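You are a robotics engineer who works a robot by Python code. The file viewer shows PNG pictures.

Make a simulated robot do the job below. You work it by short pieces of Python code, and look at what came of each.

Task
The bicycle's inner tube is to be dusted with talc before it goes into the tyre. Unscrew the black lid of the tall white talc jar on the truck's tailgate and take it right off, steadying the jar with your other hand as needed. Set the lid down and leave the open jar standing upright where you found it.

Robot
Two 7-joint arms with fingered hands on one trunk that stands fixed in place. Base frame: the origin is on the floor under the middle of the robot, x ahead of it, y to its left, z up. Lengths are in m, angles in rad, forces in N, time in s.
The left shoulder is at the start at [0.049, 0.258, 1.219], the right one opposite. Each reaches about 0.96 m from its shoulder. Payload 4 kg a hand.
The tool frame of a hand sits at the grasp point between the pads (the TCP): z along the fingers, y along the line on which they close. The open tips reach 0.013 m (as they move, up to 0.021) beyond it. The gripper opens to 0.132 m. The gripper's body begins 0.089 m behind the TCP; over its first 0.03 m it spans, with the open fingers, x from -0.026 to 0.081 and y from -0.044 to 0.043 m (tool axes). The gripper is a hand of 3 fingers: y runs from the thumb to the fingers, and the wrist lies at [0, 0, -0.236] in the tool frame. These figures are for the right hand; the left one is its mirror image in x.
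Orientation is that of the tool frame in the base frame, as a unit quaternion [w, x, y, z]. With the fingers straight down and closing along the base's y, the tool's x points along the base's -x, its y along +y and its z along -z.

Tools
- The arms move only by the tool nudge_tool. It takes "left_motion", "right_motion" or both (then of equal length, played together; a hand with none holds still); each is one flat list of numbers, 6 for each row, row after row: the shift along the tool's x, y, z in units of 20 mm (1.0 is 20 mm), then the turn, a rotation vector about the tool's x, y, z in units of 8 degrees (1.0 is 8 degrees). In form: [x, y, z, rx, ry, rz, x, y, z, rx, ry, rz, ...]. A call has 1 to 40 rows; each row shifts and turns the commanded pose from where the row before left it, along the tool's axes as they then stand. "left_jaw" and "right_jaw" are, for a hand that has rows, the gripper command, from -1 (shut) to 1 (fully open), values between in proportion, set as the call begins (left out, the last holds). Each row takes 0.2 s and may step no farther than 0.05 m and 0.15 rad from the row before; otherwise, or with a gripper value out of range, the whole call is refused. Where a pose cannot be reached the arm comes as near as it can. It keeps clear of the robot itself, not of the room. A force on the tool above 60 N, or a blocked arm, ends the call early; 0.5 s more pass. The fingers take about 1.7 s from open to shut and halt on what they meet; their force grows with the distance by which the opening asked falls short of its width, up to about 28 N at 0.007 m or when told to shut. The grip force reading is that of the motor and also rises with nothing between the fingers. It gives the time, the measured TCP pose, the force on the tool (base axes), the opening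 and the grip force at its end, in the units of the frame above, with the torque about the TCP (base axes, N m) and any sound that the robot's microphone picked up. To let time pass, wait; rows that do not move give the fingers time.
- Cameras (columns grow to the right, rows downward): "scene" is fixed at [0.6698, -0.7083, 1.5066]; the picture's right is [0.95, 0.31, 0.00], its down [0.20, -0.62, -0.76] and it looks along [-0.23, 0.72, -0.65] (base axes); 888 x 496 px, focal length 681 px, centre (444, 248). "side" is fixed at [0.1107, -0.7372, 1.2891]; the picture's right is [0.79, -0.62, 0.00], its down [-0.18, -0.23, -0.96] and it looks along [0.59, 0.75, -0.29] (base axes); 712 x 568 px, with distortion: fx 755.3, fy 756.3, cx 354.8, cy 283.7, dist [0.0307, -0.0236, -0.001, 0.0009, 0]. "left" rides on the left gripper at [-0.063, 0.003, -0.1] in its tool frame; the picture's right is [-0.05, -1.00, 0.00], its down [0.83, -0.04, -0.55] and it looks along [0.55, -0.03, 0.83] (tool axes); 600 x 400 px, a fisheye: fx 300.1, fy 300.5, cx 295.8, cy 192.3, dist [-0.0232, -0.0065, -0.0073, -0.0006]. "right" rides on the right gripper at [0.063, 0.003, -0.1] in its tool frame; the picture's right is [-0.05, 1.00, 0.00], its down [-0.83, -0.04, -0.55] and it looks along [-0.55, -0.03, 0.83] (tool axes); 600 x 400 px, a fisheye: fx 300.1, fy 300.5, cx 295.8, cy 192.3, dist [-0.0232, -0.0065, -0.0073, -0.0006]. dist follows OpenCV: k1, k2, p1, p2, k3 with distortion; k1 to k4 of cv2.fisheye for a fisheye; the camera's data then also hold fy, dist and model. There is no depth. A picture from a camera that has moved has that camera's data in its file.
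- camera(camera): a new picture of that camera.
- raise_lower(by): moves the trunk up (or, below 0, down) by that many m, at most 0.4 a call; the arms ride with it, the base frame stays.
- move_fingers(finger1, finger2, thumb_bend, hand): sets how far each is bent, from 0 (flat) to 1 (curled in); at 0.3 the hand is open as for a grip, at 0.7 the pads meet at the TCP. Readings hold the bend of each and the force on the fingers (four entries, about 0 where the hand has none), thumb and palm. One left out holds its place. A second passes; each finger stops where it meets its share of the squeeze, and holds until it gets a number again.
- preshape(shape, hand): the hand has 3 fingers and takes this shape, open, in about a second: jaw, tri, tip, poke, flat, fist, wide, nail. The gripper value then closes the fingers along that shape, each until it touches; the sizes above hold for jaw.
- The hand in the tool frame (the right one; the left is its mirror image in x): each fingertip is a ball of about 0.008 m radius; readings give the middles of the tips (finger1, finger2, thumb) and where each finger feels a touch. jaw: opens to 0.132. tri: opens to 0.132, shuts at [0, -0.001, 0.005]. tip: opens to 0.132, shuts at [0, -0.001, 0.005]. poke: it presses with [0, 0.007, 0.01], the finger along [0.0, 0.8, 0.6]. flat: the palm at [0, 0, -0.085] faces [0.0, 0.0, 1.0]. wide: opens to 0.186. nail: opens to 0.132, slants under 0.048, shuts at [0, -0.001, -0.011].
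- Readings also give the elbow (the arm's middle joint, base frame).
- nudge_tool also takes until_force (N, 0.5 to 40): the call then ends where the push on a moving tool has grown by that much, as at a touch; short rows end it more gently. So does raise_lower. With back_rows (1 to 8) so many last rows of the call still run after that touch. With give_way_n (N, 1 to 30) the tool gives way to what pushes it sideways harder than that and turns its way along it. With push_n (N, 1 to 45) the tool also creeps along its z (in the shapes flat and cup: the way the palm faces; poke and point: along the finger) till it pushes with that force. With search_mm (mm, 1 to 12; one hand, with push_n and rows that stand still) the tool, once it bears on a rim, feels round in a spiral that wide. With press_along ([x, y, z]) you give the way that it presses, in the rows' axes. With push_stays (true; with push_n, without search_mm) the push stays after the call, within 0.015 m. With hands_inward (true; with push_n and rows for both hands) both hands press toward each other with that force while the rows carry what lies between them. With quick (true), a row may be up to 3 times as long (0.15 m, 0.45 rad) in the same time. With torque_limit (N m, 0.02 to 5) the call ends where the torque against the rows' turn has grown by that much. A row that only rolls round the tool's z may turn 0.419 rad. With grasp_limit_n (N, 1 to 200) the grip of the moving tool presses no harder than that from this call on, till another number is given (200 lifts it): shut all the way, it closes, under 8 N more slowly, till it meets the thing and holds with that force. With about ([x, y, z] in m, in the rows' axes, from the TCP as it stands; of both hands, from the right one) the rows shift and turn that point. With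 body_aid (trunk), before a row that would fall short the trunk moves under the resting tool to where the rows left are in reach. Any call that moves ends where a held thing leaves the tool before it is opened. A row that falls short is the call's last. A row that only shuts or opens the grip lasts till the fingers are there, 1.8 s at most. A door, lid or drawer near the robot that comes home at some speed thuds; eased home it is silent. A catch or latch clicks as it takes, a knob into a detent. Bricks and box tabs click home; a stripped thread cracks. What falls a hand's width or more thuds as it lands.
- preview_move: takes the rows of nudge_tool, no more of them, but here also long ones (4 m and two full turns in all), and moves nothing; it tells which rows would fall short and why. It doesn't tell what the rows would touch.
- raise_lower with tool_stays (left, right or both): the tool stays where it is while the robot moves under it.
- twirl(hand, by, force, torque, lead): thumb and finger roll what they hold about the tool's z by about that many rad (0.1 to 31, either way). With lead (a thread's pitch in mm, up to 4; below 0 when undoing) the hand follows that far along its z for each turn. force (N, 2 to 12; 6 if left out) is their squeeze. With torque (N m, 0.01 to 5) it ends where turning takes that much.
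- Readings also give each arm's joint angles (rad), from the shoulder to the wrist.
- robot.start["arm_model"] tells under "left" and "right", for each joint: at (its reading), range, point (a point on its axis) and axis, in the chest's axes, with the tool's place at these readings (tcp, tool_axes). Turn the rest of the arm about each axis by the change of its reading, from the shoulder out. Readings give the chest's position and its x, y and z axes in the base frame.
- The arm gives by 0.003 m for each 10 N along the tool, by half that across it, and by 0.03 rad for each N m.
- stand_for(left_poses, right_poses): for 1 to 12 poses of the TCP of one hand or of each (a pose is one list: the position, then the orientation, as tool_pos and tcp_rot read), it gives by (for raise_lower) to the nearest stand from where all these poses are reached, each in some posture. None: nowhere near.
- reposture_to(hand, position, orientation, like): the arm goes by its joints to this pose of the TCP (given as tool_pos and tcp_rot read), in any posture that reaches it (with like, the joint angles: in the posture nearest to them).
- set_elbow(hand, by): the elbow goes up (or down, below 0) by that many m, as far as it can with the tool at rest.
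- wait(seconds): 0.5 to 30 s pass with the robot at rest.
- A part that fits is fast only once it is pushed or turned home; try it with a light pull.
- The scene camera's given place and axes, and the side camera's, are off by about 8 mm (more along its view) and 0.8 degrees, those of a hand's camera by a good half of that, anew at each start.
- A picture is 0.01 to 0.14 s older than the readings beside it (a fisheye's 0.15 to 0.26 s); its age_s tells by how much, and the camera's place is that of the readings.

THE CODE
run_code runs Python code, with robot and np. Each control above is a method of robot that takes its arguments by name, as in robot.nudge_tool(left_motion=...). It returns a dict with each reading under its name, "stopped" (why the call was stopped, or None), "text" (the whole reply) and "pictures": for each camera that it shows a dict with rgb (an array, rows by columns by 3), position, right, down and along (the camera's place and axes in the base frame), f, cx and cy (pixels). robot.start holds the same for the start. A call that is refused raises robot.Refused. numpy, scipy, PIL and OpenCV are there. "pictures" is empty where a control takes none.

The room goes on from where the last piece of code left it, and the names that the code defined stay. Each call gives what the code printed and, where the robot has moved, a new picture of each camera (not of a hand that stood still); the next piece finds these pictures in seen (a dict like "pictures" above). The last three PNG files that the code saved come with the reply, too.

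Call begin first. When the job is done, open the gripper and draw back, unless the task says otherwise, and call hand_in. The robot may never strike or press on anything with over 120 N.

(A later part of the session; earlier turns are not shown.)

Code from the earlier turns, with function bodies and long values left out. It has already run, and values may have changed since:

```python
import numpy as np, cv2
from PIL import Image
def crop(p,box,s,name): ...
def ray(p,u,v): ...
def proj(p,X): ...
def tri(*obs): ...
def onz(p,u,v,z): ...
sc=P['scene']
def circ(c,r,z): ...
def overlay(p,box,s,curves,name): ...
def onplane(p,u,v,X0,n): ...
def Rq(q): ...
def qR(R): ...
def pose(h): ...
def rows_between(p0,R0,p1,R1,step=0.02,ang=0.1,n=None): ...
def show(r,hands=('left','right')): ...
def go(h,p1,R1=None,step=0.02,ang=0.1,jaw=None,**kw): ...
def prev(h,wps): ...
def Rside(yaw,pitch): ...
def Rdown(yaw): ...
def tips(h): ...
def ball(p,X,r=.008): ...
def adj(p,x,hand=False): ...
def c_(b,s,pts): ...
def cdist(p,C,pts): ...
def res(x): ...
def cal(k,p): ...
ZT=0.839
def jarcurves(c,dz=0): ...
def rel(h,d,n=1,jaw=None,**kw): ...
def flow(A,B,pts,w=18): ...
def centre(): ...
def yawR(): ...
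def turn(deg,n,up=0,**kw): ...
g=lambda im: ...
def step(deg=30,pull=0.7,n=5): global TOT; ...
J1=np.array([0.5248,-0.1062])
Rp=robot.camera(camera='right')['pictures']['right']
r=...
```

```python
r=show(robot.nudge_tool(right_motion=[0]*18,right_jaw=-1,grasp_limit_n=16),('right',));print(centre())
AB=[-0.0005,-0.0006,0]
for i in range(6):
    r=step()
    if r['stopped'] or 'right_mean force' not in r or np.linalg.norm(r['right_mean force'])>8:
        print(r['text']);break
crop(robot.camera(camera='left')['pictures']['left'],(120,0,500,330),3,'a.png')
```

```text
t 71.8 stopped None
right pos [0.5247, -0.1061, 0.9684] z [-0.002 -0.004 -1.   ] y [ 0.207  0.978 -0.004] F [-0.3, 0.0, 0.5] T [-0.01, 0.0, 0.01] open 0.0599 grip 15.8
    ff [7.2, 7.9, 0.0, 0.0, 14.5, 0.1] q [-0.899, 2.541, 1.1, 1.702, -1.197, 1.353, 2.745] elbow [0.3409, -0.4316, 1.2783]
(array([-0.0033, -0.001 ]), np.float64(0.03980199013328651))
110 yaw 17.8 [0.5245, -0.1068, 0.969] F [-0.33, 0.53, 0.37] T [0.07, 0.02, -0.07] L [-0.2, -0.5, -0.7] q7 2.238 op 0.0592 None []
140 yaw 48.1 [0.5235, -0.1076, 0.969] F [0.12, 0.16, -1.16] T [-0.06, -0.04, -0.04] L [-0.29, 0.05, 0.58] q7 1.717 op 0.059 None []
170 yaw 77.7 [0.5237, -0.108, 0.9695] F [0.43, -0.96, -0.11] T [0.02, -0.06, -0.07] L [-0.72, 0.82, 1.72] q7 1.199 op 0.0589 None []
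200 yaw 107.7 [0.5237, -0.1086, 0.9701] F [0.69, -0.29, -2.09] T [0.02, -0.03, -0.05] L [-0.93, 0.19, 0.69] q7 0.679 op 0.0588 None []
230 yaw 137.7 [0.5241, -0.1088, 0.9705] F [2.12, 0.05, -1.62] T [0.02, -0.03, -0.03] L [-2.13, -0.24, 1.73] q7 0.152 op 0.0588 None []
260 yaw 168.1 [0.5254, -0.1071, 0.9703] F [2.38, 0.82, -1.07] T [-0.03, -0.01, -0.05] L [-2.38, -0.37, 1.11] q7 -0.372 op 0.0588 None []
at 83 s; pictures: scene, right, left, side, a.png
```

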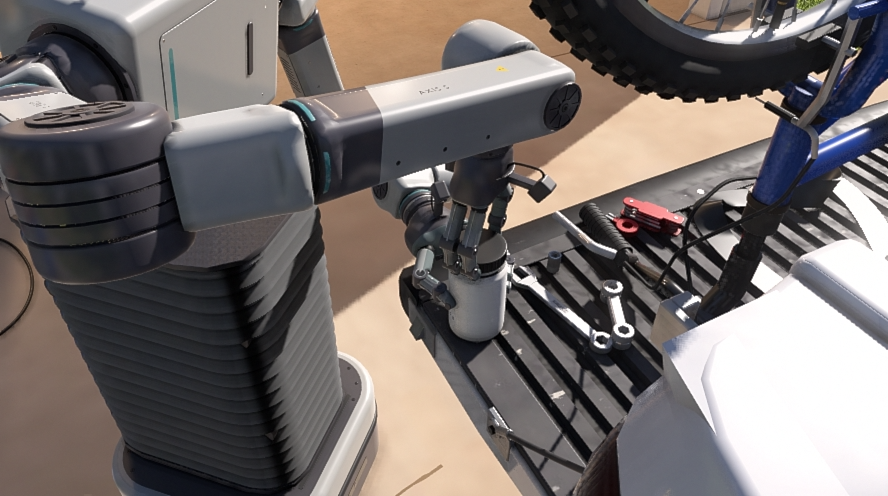

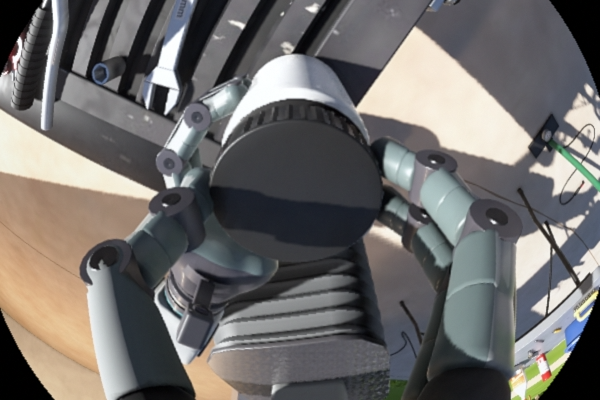

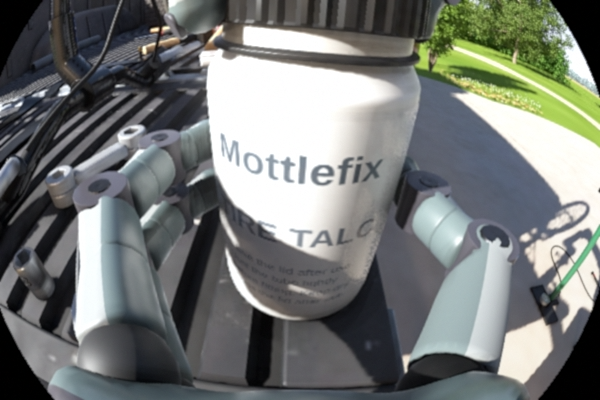

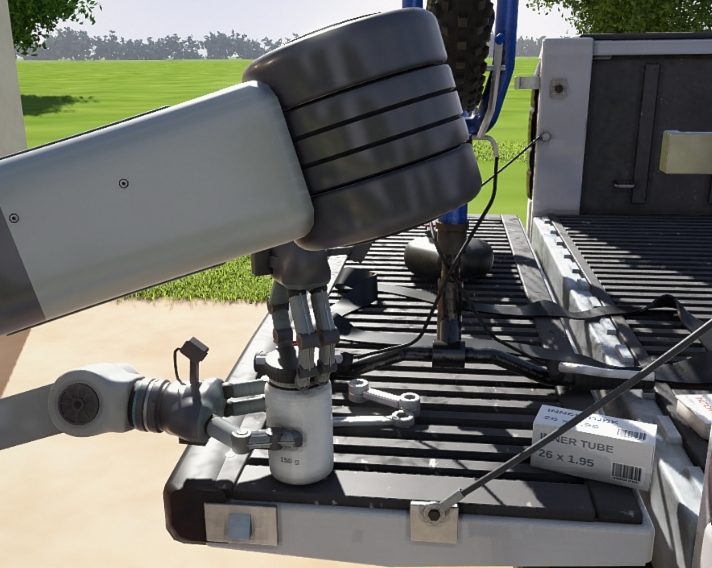

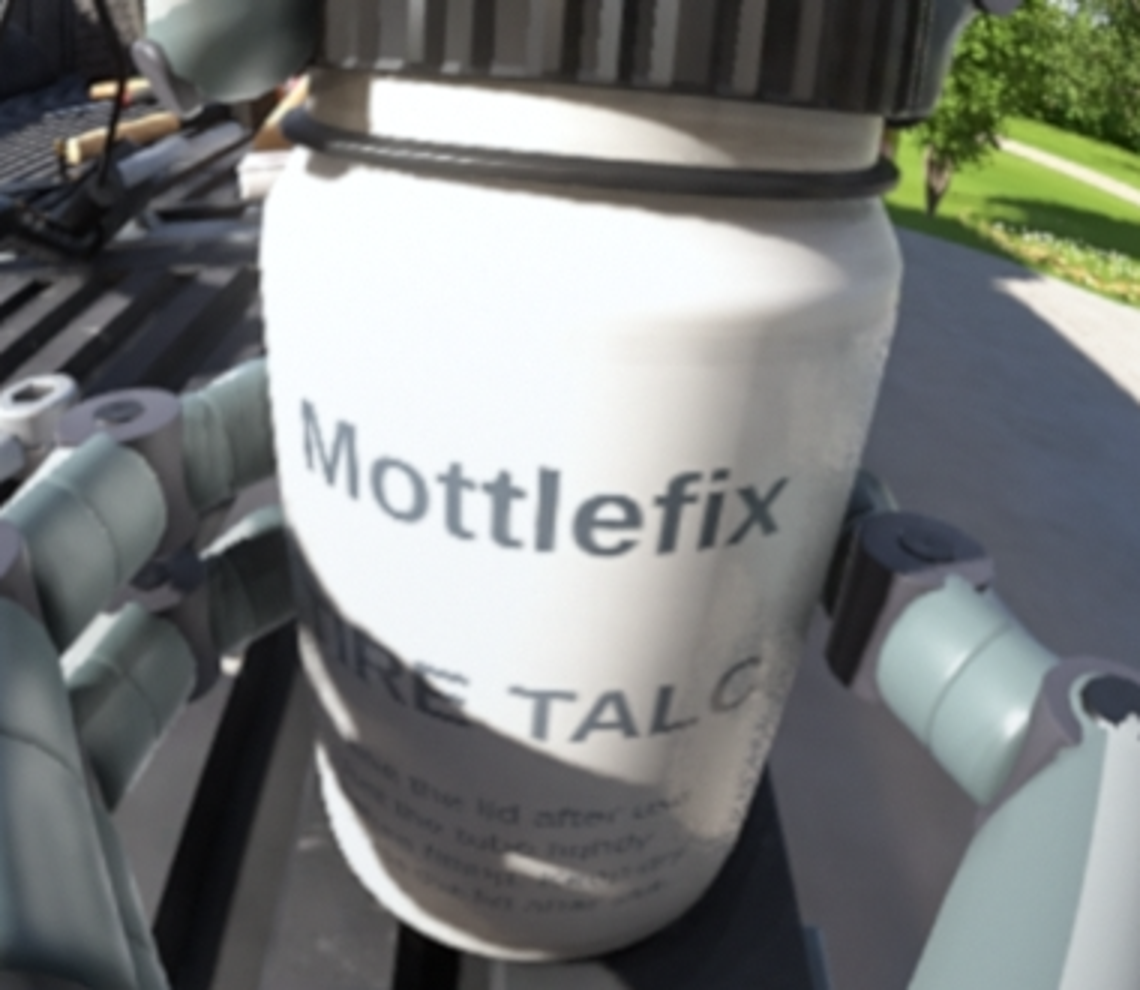

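```python
AB=[-0.0012,-0.0006,0]
for deg in (30,30,30,30,20):
    r=step(deg,pull=1.2)
    if r['stopped'] or 'right_mean force' not in r or np.linalg.norm(r['right_mean force'])>8:
        print(r['text']);break
crop(robot.camera(camera='left')['pictures']['left'],(120,0,500,330),3,'a.png')
```

```text
290 yaw -161.9 [0.5253, -0.108, 0.972] F [2.31, 0.79, -0.75] T [-0.01, -0.02, 0.0] L [-1.95, -0.53, 1.13] q7 -0.904 op 0.0588 None []
320 yaw -132.4 [0.5264, -0.1085, 0.9721] F [1.26, 0.22, -0.19] T [0.02, -0.03, -0.01] L [-1.43, -0.47, 0.64] q7 -1.422 op 0.0588 None []
350 yaw -102.1 [0.5269, -0.105, 0.9738] F [0.89, 0.08, 0.06] T [0.02, -0.02, 0.02] L [-0.67, -0.69, -0.39] q7 -1.944 op 0.0588 None []
380 yaw -72.2 [0.5266, -0.1056, 0.9731] F [-0.24, 0.29, 0.07] T [0.0, 0.04, 0.03] L [-0.32, -0.34, -0.47] q7 -2.468 op 0.0589 None []
400 yaw -52.1 [0.5262, -0.1056, 0.9735] F [0.02, 0.28, -0.02] T [0.01, -0.02, -0.03] L [0.15, -0.25, -0.45] q7 -2.812 op 0.0589 None []
at 92 s; pictures: scene, right, left, side, a.png
```

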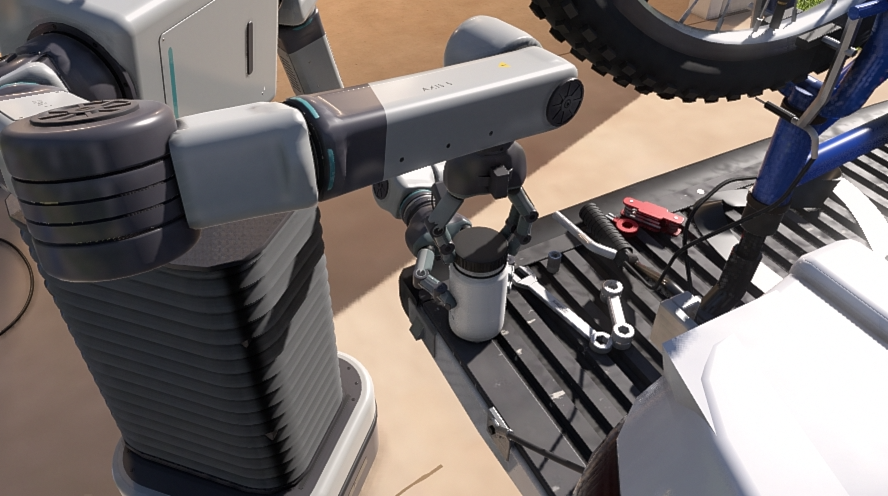

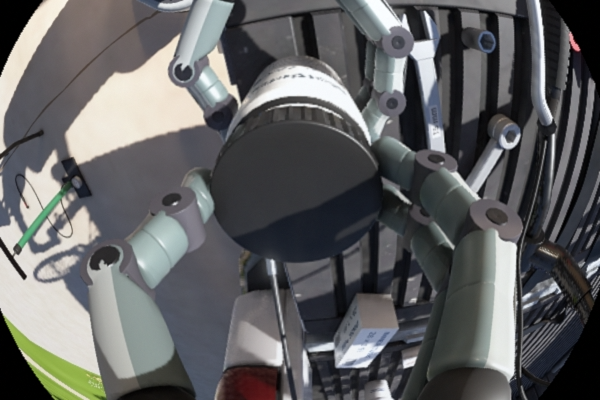

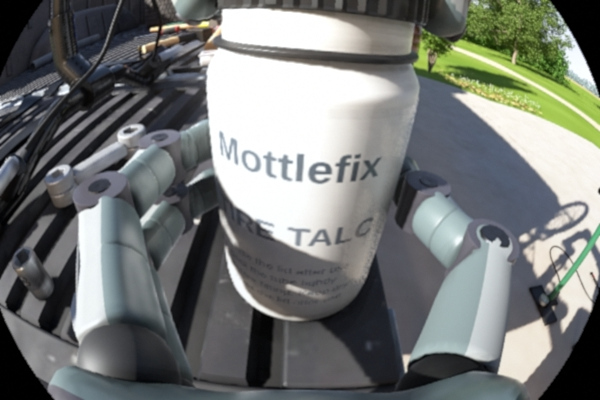

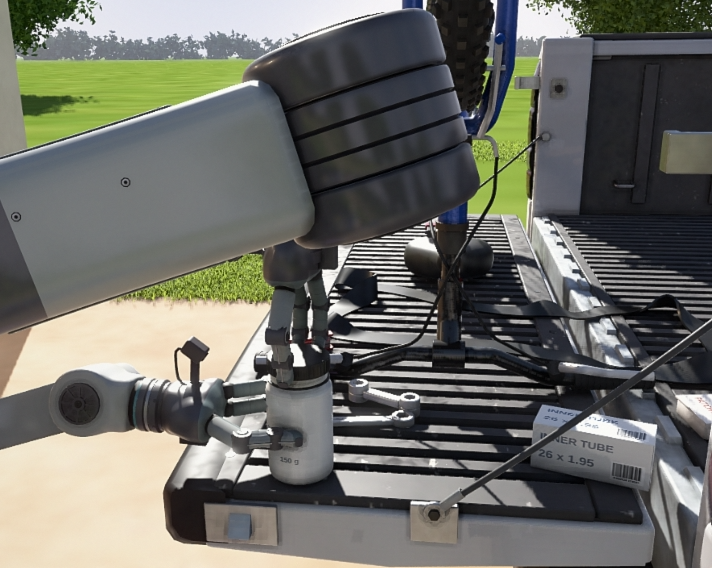

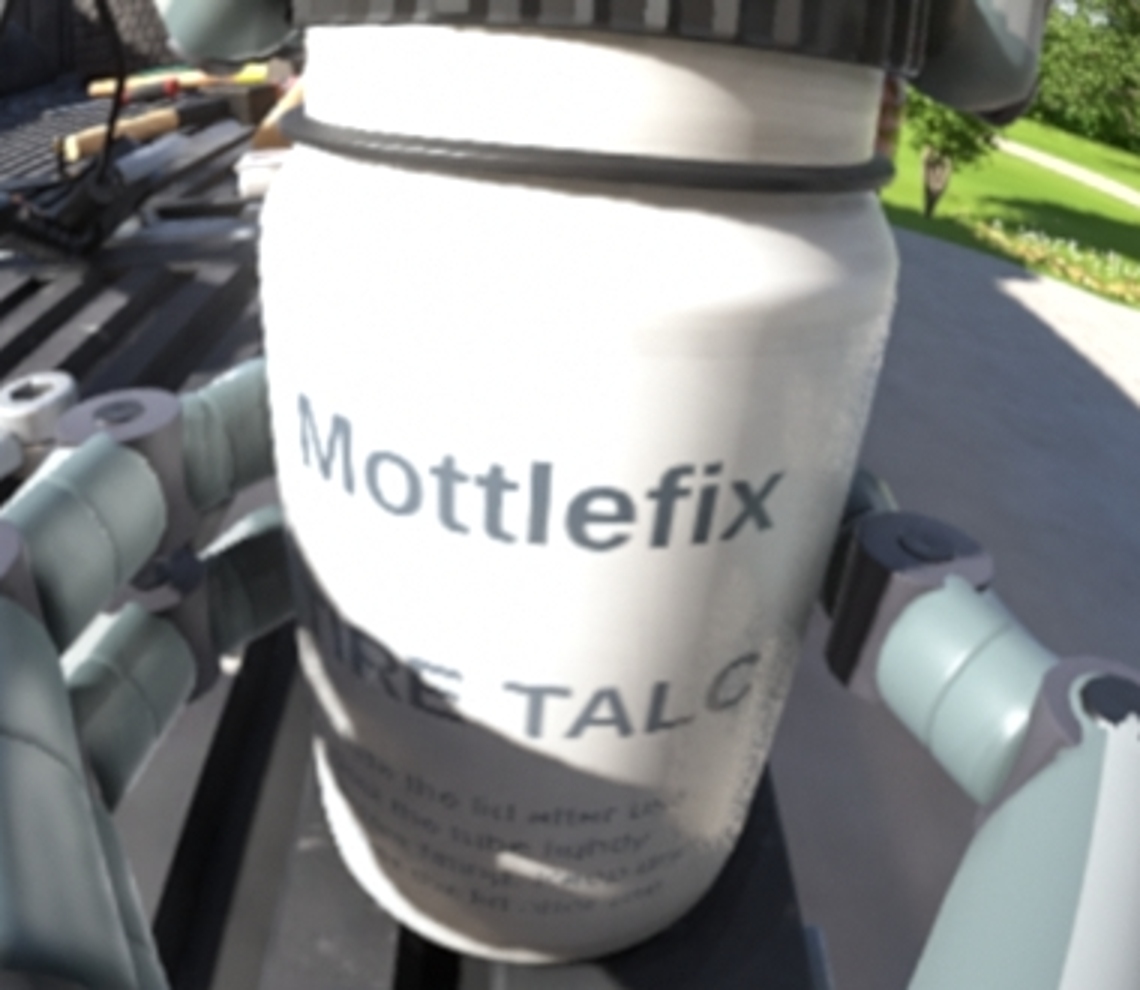

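```python
r=rel('right',[0,0,0.022],11,until_force=3)
r=show(robot.wait(seconds=0.5));print(r['right_mean force'],r['left_mean force'])
crop(robot.camera(camera='side')['pictures']['side'],(200,290,400,490),5,'a.png')
```

```text
t 95.1 stopped None
right pos [0.5248, -0.1057, 0.9951] z [-0.007 -0.005 -1.   ] y [ 0.789  0.615 -0.009] F [-0.4, 0.2, -0.2] T [0.02, 0.0, -0.03] open 0.0589 grip 15.8
    ff [7.3, 8.3, 0.0, 0.0, 15.3, 0.0] q [-0.97, 2.515, 1.255, 1.677, -1.25, 1.48, -2.82] elbow [0.3451, -0.4308, 1.2622]
t 95.6 stopped None
left pos [0.5269, -0.1038, 0.9008] z [ 0.707 -0.704 -0.061] y [0.706 0.708 0.002] F [0.1, 0.8, -1.3] T [0.01, 0.0, 0.0] open 0.0626 grip 28.5
    ff [14.5, 14.0, 0.0, 0.0, 28.3, 0.0] q [0.215, 0.267, -0.592, 1.997, -2.59, 0.36, -1.869] elbow [0.108, 0.3307, 0.8215]
right pos [0.5248, -0.1058, 0.995] z [-0.007 -0.005 -1.   ] y [ 0.789  0.615 -0.009] F [-0.1, -0.4, 0.0] T [0.01, 0.03, 0.01] open 0.0589 grip 16.9
    ff [7.3, 8.4, 0.0, 0.0, 15.3, 0.1] q [-0.97, 2.515, 1.255, 1.677, -1.25, 1.48, -2.82] elbow [0.3451, -0.4308, 1.2622]
[-0.14, 0.04, 0.09] [-0.1, -0.27, -0.88]
at 96 s; pictures: scene, right, side, a.png
```

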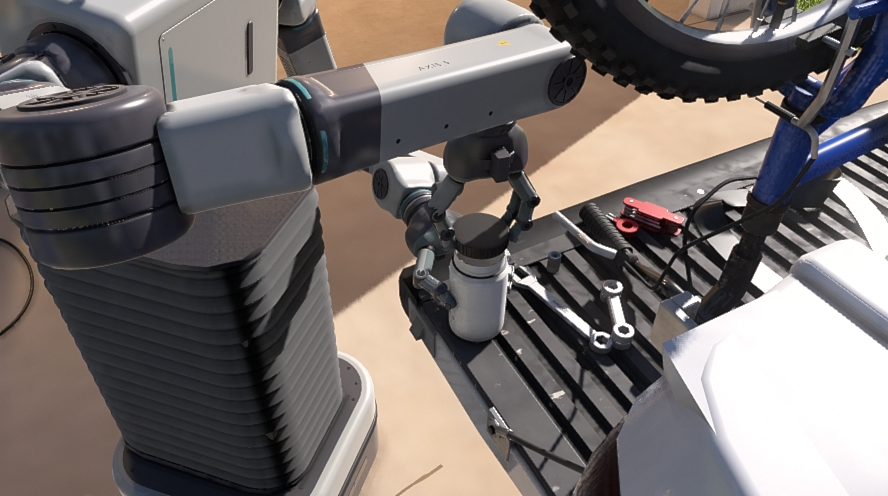

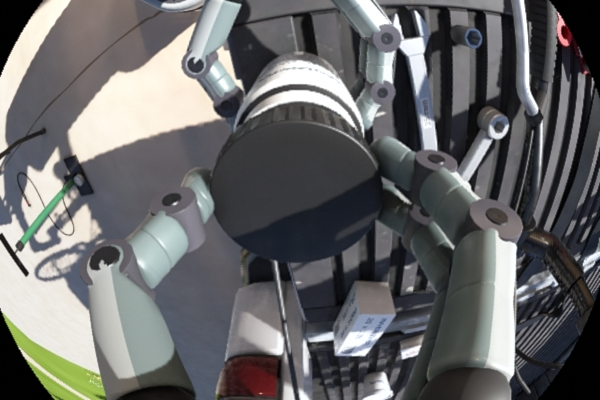

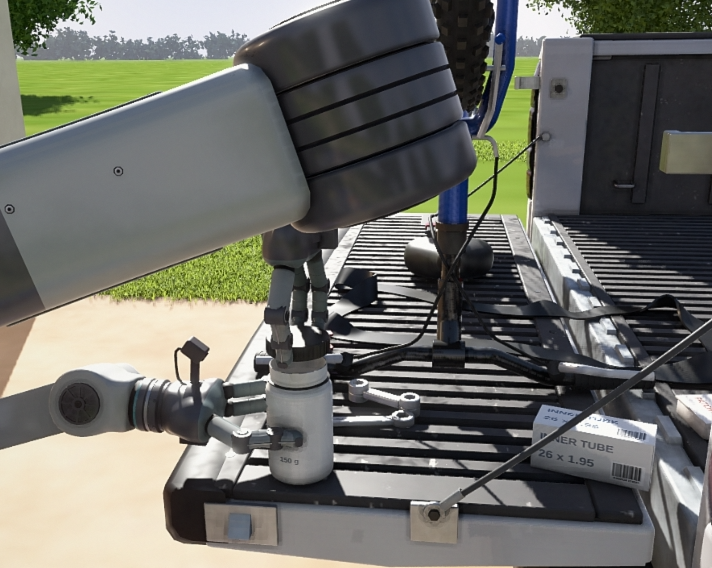

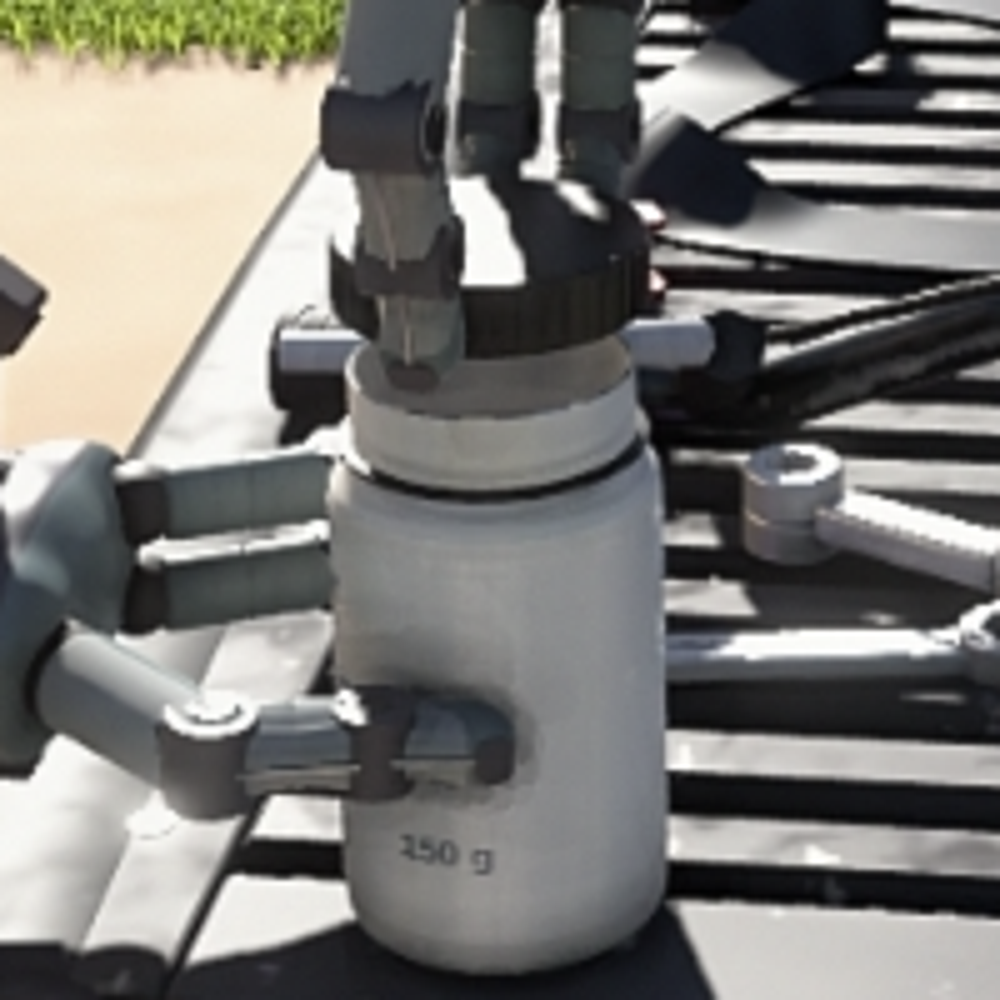

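```python
pR,RR=pose('right')
prev('right',[(pR+[0,0,0.015],RR),([0.42,-0.23,1.02],RR)])
r=rel('right',[-0.005,-0.005,0.015],3,until_force=3)
r=go('right',[0.42,-0.23,1.02],step=0.012,until_force=4)
pL,RLc=pose('left')
prev('left',[(pL+[0,0,0.008],RLc),(pL+[0.0854,-0.0828,0.008],RLc),(pL+[0.0854,-0.0828,0],RLc)])
if not r['stopped']: r=rel('left',[0,0,0.008],4)
```

```text
every row is in reach
right fingertips at the last pose, as now bent (base frame): [[0.441, -0.199, 1.015], [0.457, -0.217, 1.014], [0.389, -0.255, 1.016]]
t 96.8 stopped None
right pos [0.5212, -0.11, 1.0112] z [-0.005 -0.006 -1.   ] y [ 0.789  0.615 -0.008] F [0.3, -0.1, -0.8] T [0.01, 0.01, 0.02] open 0.0589 grip 15.5
    ff [7.3, 8.2, 0.0, 0.0, 15.4, 0.1] q [-0.944, 2.499, 1.26, 1.689, -1.232, 1.501, -2.824] elbow [0.3383, -0.4382, 1.2664]
t 103.6 stopped None
right pos [0.4187, -0.2315, 1.0178] z [-0.006 -0.004 -1.   ] y [ 0.789  0.615 -0.007] F [0.1, 0.2, -0.4] T [0.0, 0.02, 0.0] open 0.0589 grip 16.0
    ff [7.2, 8.2, 0.0, 0.0, 15.4, 0.1] q [-0.806, 2.023, 1.229, 2.101, -1.274, 1.609, -2.861] elbow [0.2258, -0.551, 1.2339]
every row is in reach
left fingertips at the last pose, as now bent (base frame): [[0.641, -0.164, 0.913], [0.64, -0.163, 0.889], [0.583, -0.22, 0.901]]
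t 104.6 stopped None
left pos [0.5261, -0.1035, 0.9089] z [ 0.71  -0.701 -0.06 ] y [0.703 0.711 0.004] F [0.5, -0.1, -1.6] T [0.01, 0.01, -0.01] open 0.0626 grip 27.9
    ff [14.3, 14.0, 0.0, 0.0, 28.2, 0.0] q [0.216, 0.253, -0.576, 2.023, -2.599, 0.396, -1.866] elbow [0.1091, 0.3316, 0.8189]
at 105 s; pictures: scene, right, left, side
```

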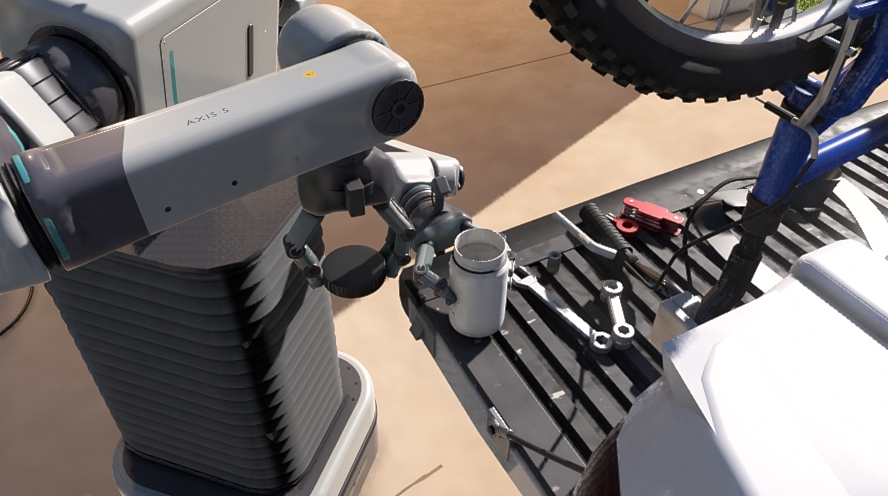

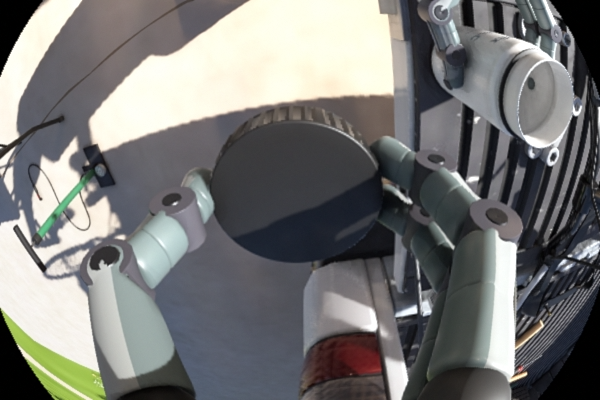

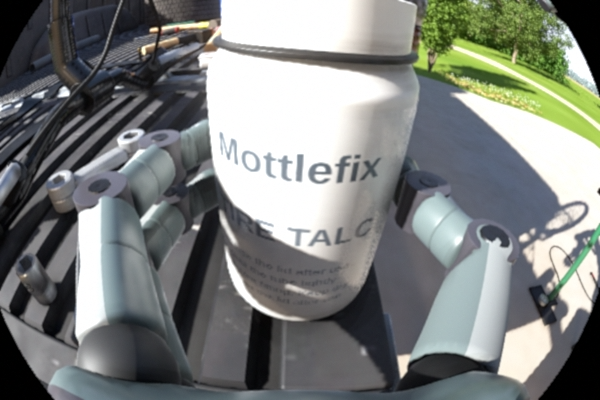

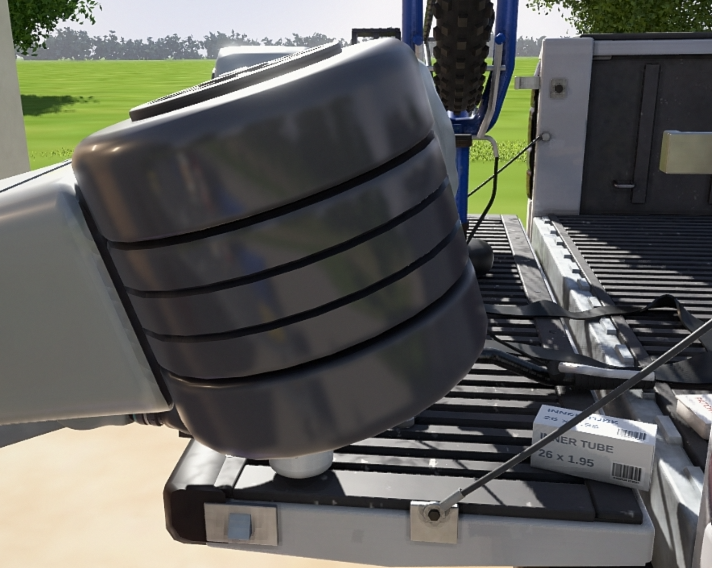

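```python
pL,RLc=pose('left')
r=go('left',pL+[0.0850,-0.0830,0],RLc,step=0.005,until_force=5)
if not r['stopped']:
    r=rel('left',[0,0,-0.012],12,until_force=2.0)
    r=show(robot.wait(seconds=0.5),('left',));print(r['left_mean force'])
scp=robot.camera(camera='scene')['pictures']['scene']
a=Image.fromarray(sc['rgb']).crop((460,260,620,430)).resize((640,680),Image.BICUBIC);b=Image.fromarray(scp['rgb']).crop((460,260,620,430)).resize((640,680),Image.BICUBIC)
Image.fromarray(np.hstack([np.array(a),np.array(b)])).save('a.png')
```

```text
t 109.8 stopped None
left pos [0.6099, -0.1884, 0.9093] z [ 0.709 -0.703 -0.058] y [0.704 0.71  0.004] F [0.9, -0.2, -1.7] T [0.02, -0.01, 0.0] open 0.0626 grip 27.9
    ff [14.2, 14.0, 0.1, 0.1, 28.2, 0.1] q [0.473, 0.028, -0.641, 1.658, -2.641, 0.363, -1.868] elbow [0.1921, 0.2477, 0.8321]
t 112.6 stopped stopped in row 12 (left hand): the force on the tool changed by as much as was asked; the commanded pose now lies on the row's line, as far along as the tool got
left pos [0.6104, -0.1885, 0.9014] z [ 0.707 -0.705 -0.059] y [0.706 0.708 0.003] F [0.5, 0.6, 0.1] T [-0.04, 0.0, 0.0] open 0.0626 grip 28.1
    ff [14.4, 14.1, 0.1, 0.0, 27.9, 0.1] q [0.475, 0.037, -0.653, 1.637, -2.632, 0.337, -1.868] elbow [0.194, 0.2518, 0.8291]
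t 113.1 stopped None
left pos [0.6104, -0.1885, 0.9015] z [ 0.709 -0.703 -0.058] y [0.704 0.71  0.004] F [0.8, 0.7, -0.7] T [0.02, 0.0, -0.02] open 0.0626 grip 28.2
    ff [14.4, 14.2, 0.0, 0.1, 27.9, 0.0] q [0.475, 0.037, -0.653, 1.637, -2.632, 0.337, -1.868] elbow [0.194, 0.2518, 0.8291]
[0.4, 0.82, 0.11]
at 113 s; pictures: scene, left, side, a.png
```

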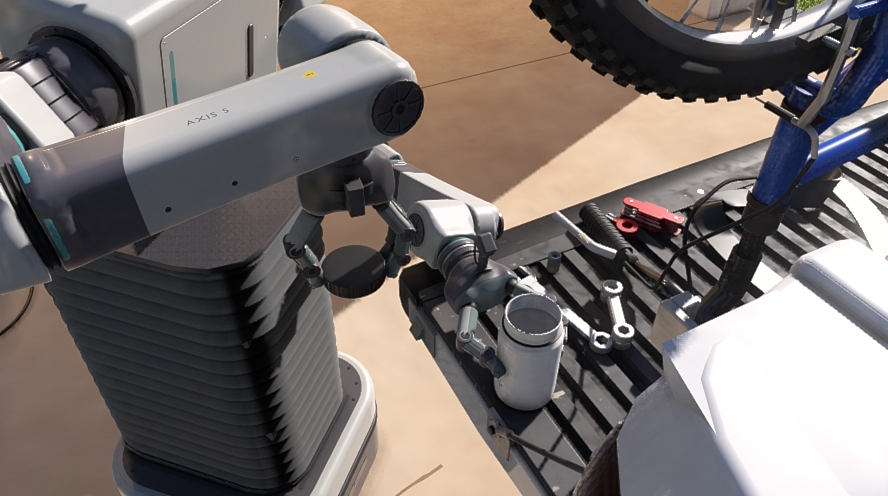

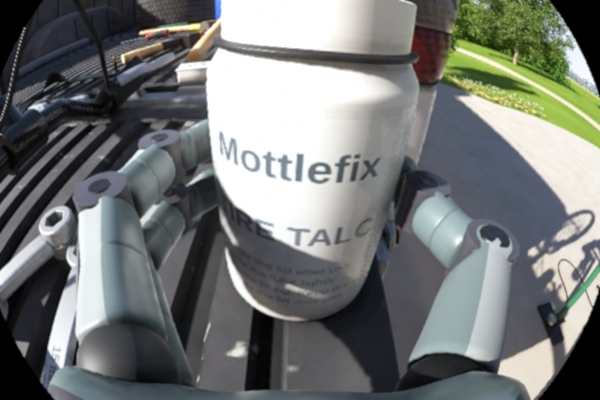

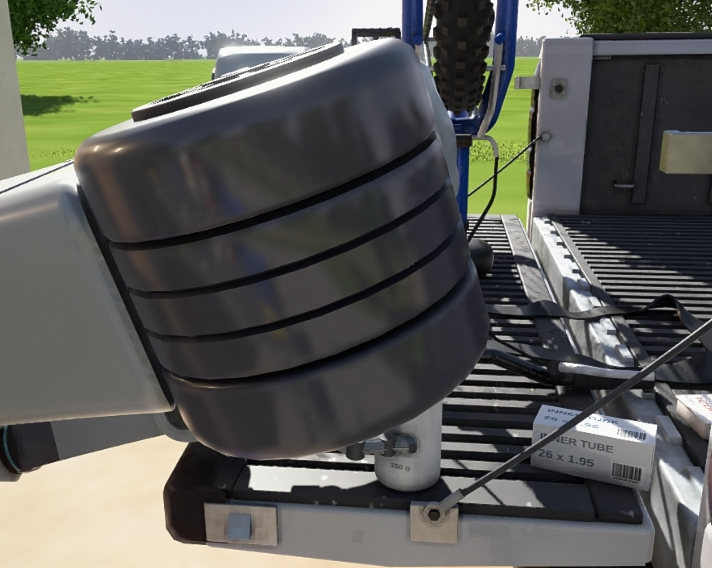

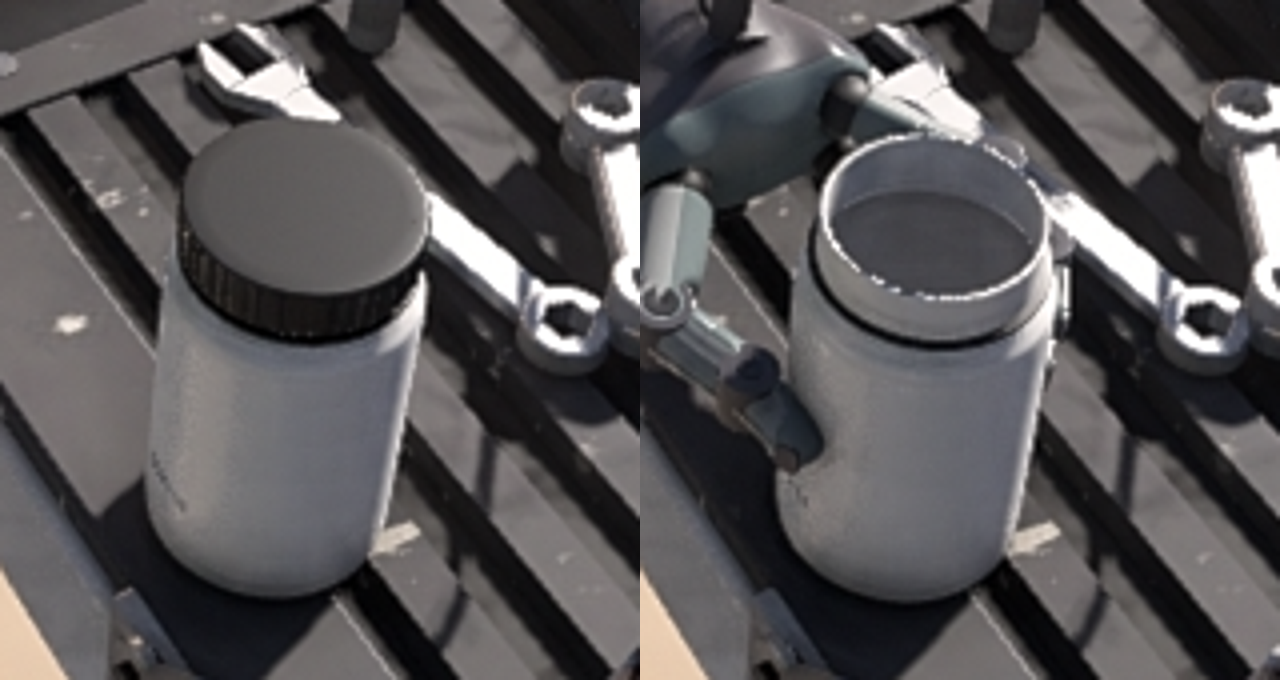

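```python
r=show(robot.nudge_tool(left_motion=[0]*12,left_jaw=-1,grasp_limit_n=4),('left',))
r=show(robot.nudge_tool(left_motion=[0]*6,left_jaw=0.6),('left',))
pL,RLc=pose('left')
W1=pL+[-0.06,0.06,0.012]
prev('left',[(W1,RLc),([0.50,-0.02,0.99],Rside(-42,15)),([0.47,0.16,1.05],Rside(-20,25))])
r=go('left',W1,RLc,step=0.008,until_force=4)
```

```text
t 114.0 stopped None
left pos [0.6102, -0.1886, 0.9015] z [ 0.711 -0.7   -0.059] y [0.702 0.712 0.003] F [1.0, 0.8, 0.1] T [-0.02, -0.01, 0.0] open 0.0642 grip 6.1
    ff [4.8, 4.3, 0.1, 0.0, 9.0, 0.0] q [0.475, 0.037, -0.653, 1.637, -2.632, 0.337, -1.868] elbow [0.1911, 0.2511, 0.83]
t 115.5 stopped None
left pos [0.6103, -0.1887, 0.9017] z [ 0.709 -0.703 -0.058] y [0.704 0.71  0.004] F [-0.4, 0.1, -1.1] T [0.0, -0.02, 0.01] open 0.1033 grip 0.0
    ff [0.0, 0.1, 0.0, 0.1, 0.0, 0.0] q [0.475, 0.037, -0.653, 1.637, -2.632, 0.337, -1.869] elbow [0.1937, 0.2506, 0.8292]
left hand would fall short: row 7, 8, 9 (row 7: joint 4 at its end (1 is at the shoulder); short by 0.036 m and 0.087 rad; the last pose is in reach with the trunk moved by 0.15 m; with body_aid the robot looks for a place from which the rows are in reach)
left fingertips at the last pose, as now bent (base frame): [[0.5, 0.216, 1.056], [0.49, 0.22, 1.035], [0.452, 0.104, 1.047]]
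t 119.3 stopped None
left pos [0.5491, -0.1261, 0.9125] z [ 0.708 -0.704 -0.058] y [0.705 0.709 0.002] F [-0.6, -0.4, -0.4] T [-0.06, -0.01, 0.02] open 0.1035 grip 0.0
    ff [0.0, 0.0, 0.1, 0.1, 0.1, 0.1] q [0.29, 0.185, -0.597, 1.939, -2.625, 0.408, -1.857] elbow [0.1324, 0.3041, 0.8167]
at 119 s; pictures: scene, left, side
```

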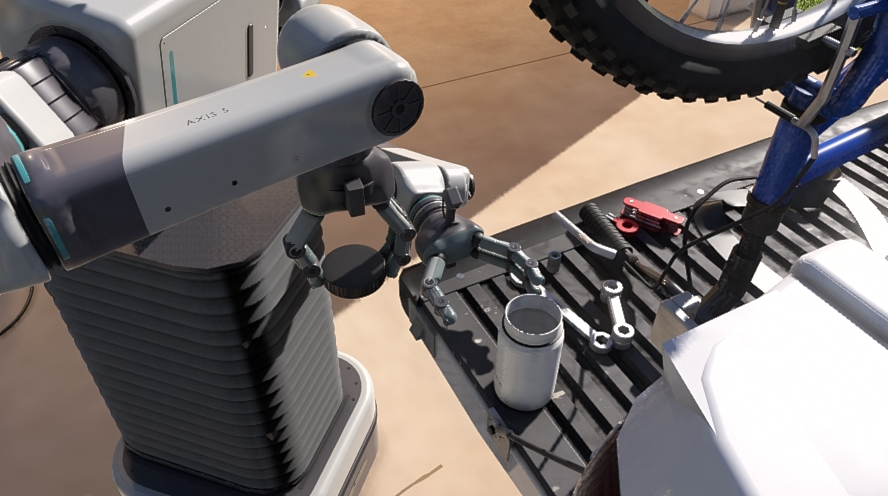

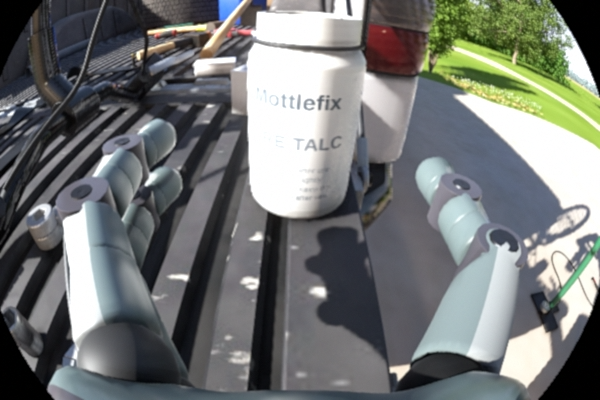

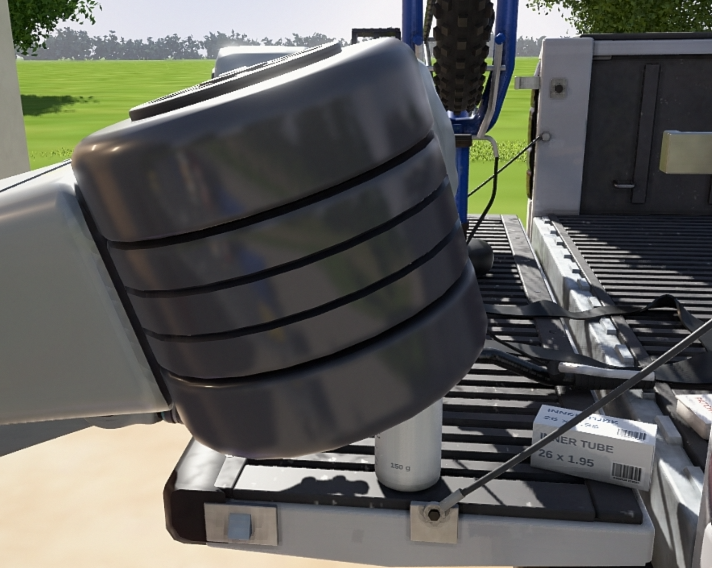

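```python
prev('left',[([0.53,-0.05,0.99],Rside(-42,15)),([0.61,0.27,1.04],Rside(5,15))])
r=go('left',[0.53,-0.05,0.99],Rside(-42,15),step=0.015)
r=go('left',[0.61,0.27,1.04],Rside(5,15),step=0.02)
LP=np.array([0.520,-0.106]);RD=Rdown(-48)
prev('right',[([*LP,0.97],RD),([*LP,0.85],RD)])
print(robot.stand_for(right_poses=[[*LP,0.85,*qR(RD)]])['text'])
```

```text
every row is in reach
left fingertips at the last pose, as now bent (base frame): [[0.613, 0.331, 1.049], [0.606, 0.33, 1.026], [0.619, 0.209, 1.038]]
t 121.3 stopped None
left pos [0.531, -0.0501, 0.9884] z [ 0.72  -0.644 -0.259] y [0.667 0.745 0.002] F [-0.8, 0.0, 0.0] T [-0.01, -0.01, -0.02] open 0.1035 grip 0.0
    ff [0.0, 0.0, 0.0, 0.0, 0.0, 0.0] q [0.3, 0.164, -0.389, 2.276, -2.676, 1.0, -1.735] elbow [0.1383, 0.2998, 0.8161]
t 126.0 stopped None
left pos [0.6111, 0.2692, 1.0401] z [ 0.963  0.078 -0.257] y [-0.082  0.997 -0.005] F [0.7, 0.1, -0.2] T [-0.02, 0.01, 0.02] open 0.1035 grip 0.0
    ff [0.1, 0.0, 0.0, 0.0, 0.1, 0.0] q [0.771, 1.164, -0.482, 2.402, -2.857, 1.232, -0.469] elbow [0.1794, 0.5652, 1.0401]
every row is in reach
right fingertips at the last pose, as now bent (base frame): [[0.538, -0.074, 0.846], [0.556, -0.091, 0.846], [0.491, -0.133, 0.847]]
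by: 0.0
at 126 s; pictures: scene, left, side
```

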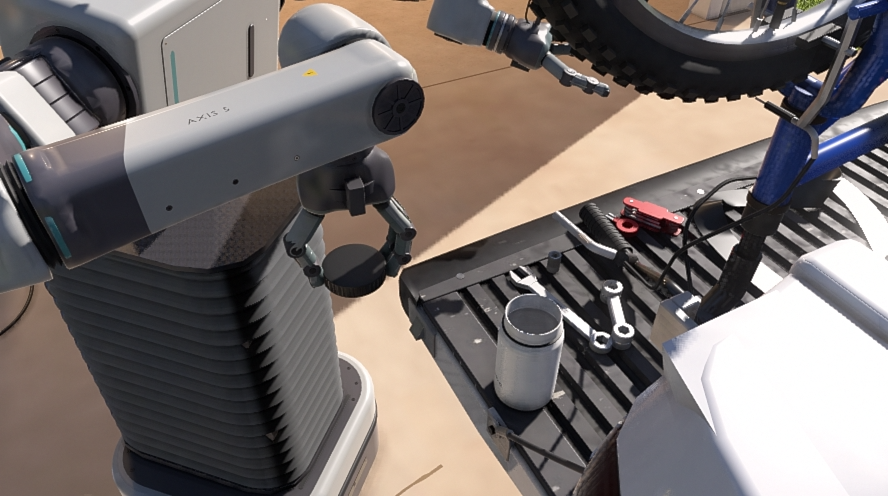

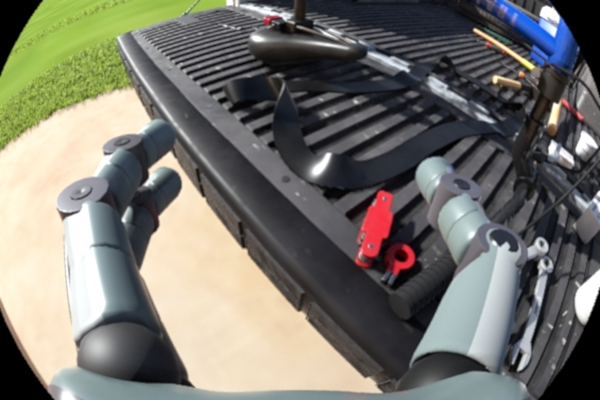

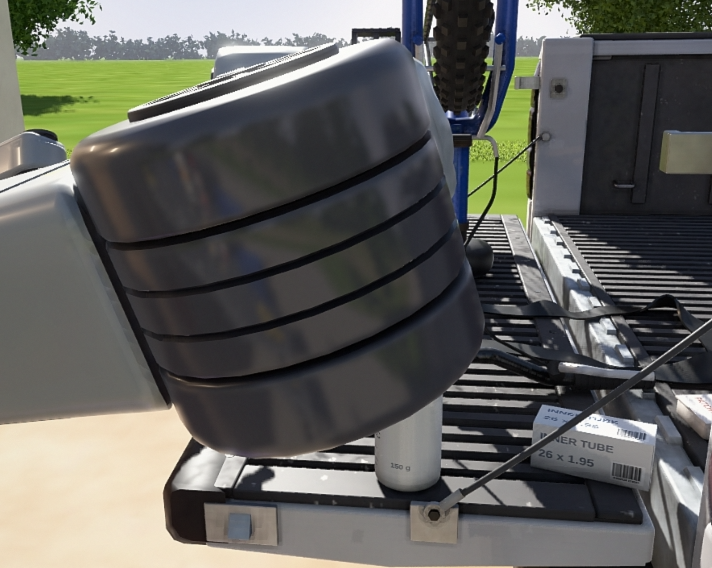

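```python
LP=np.array([0.522,-0.101]);RD=Rdown(-50)
r=go('right',[*LP,0.97],RD,step=0.012)
r=go('right',[*LP,0.875],RD,step=0.008,until_force=4);print([l for l in r['text'].split('\n') if 'reach' in l])
Rp=robot.camera(camera='right')['pictures']['right']
overlay(cal('right',Rp),(0,0,600,400),2,[circ(LP,.034,ZT)],'a.png')
```

```text
t 130.2 stopped None
right pos [0.5229, -0.1017, 0.9703] z [ 0.003  0.001 -1.   ] y [0.767 0.642 0.003] F [0.4, -0.2, 0.0] T [-0.02, 0.02, 0.03] open 0.0592 grip 15.4
    ff [7.1, 8.3, 0.1, 0.0, 15.4, 0.0] q [-0.967, 2.513, 1.22, 1.71, -1.264, 1.424, -2.836] elbow [0.348, -0.4352, 1.2529]
t 134.6 stopped None
right pos [0.5218, -0.1009, 0.8757] z [-0.002  0.001 -1.   ] y [ 0.767  0.642 -0.001] F [0.2, 0.8, 0.9] T [0.01, -0.01, 0.02] open 0.0592 grip 15.8
    ff [7.2, 8.5, 0.1, 0.1, 15.3, 0.0] q [-1.075, 2.543, 1.124, 1.717, -1.361, 1.269, -2.806] elbow [0.3617, -0.4254, 1.2198]
[]
at 135 s; pictures: scene, right, side, a.png
```

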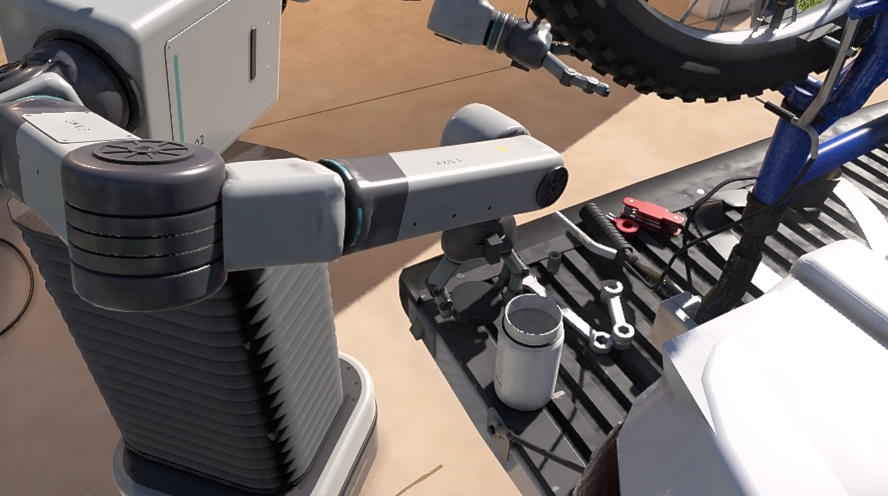

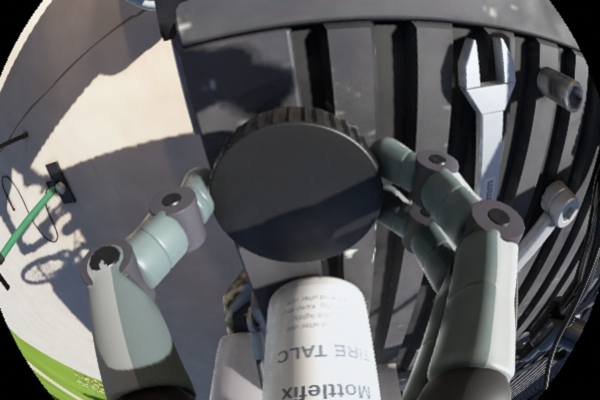

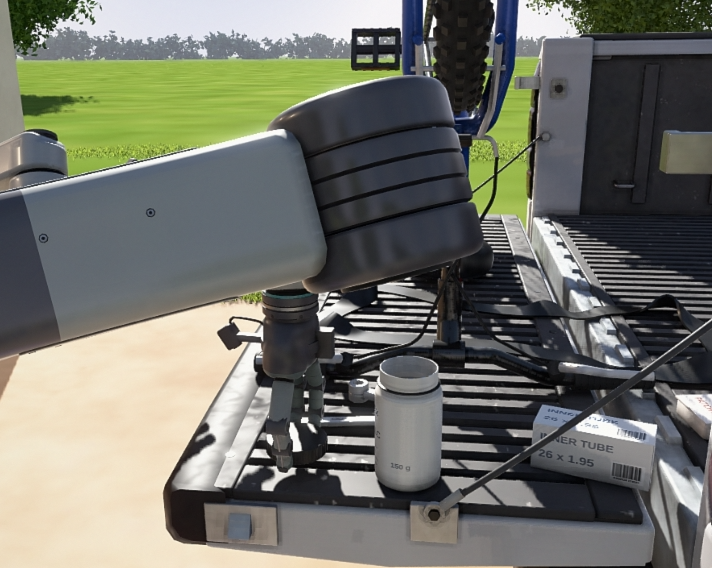

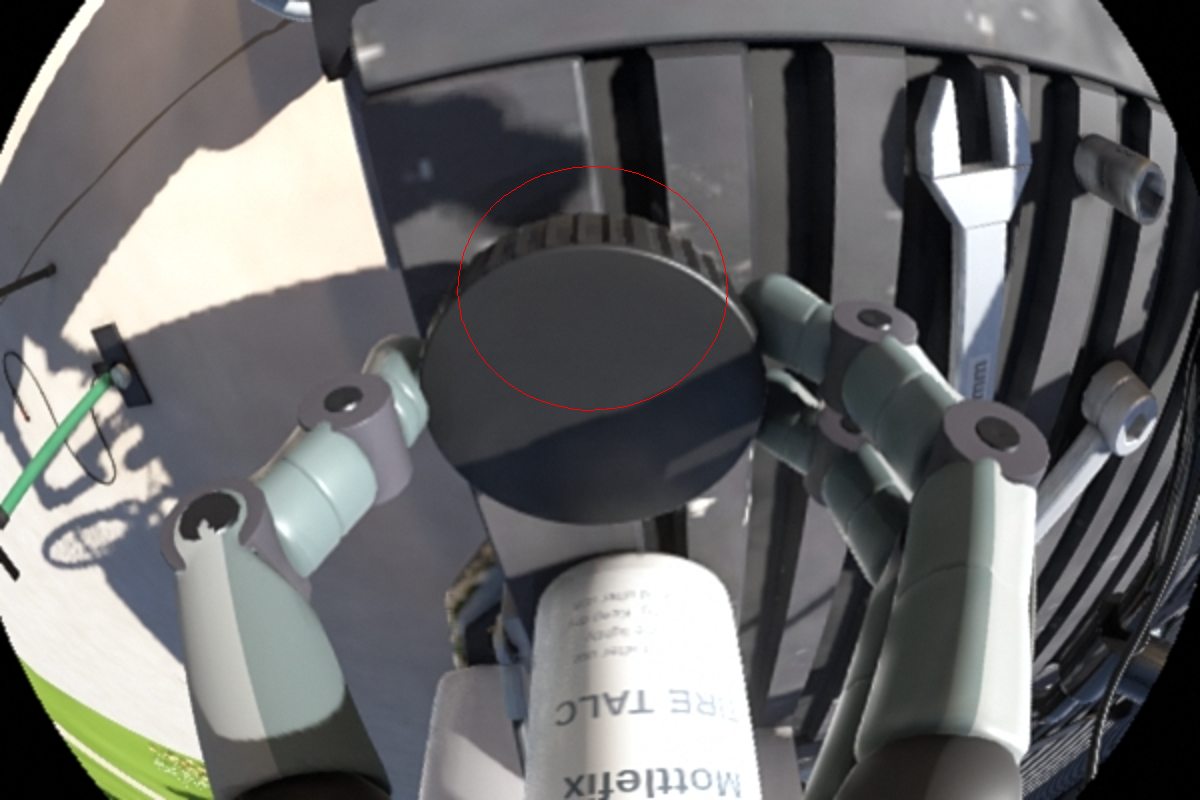

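```python
r=rel('right',[0,0,-0.016],4,until_force=2.5)
if not r['stopped']: r=rel('right',[0,0,-0.016],16,until_force=2.0)
print([l for l in r['text'].split('\n') if 'reach' in l])
r=show(robot.wait(seconds=0.5),('right',));print(r['right_mean force'],r.get('right_touch'))
crop(robot.camera(camera='side')['pictures']['side'],(220,380,380,520),6,'a.png')
```

```text
t 136.2 stopped None
right pos [0.5211, -0.1012, 0.8599] z [-0.002  0.001 -1.   ] y [ 0.767  0.642 -0.001] F [0.5, 0.2, 0.3] T [-0.04, 0.01, 0.01] open 0.0592 grip 15.5
    ff [7.2, 8.4, 0.0, 0.1, 15.5, 0.1] q [-1.093, 2.553, 1.107, 1.712, -1.377, 1.241, -2.803] elbow [0.3637, -0.4214, 1.2152]
t 138.2 stopped stopped in row 8 (right hand): the force on the tool changed by as much as was asked; the commanded pose now lies on the row's line, as far along as the tool got
right pos [0.5212, -0.1004, 0.8544] z [-0.002  0.001 -1.   ] y [ 0.767  0.642 -0.001] F [-0.2, -0.7, 1.1] T [0.02, -0.06, -0.01] open 0.059 grip 15.9
    ff [8.6, 8.7, 0.0, 0.0, 15.9, 0.0] q [-1.098, 2.557, 1.101, 1.709, -1.381, 1.23, -2.801] elbow [0.3653, -0.4214, 1.2122]
[]
t 138.7 stopped None
right pos [0.5212, -0.0997, 0.8545] z [-0.002  0.001 -1.   ] y [ 0.767  0.642 -0.001] F [0.9, 0.8, 0.6] T [0.07, -0.02, 0.0] open 0.059 grip 15.6
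    ff [8.2, 8.9, 0.0, 0.0, 15.8, 0.0] q [-1.098, 2.553, 1.1, 1.712, -1.382, 1.229, -2.801] elbow [0.3651, -0.4249, 1.213]
[0.03, 0.09, 1.45] [[0.01, 0.0304, 0.0071], [-0.0108, 0.0325, 0.0051], [-0.0003, -0.0339, 0.0044]]
at 139 s; pictures: scene, right, side, a.png
```

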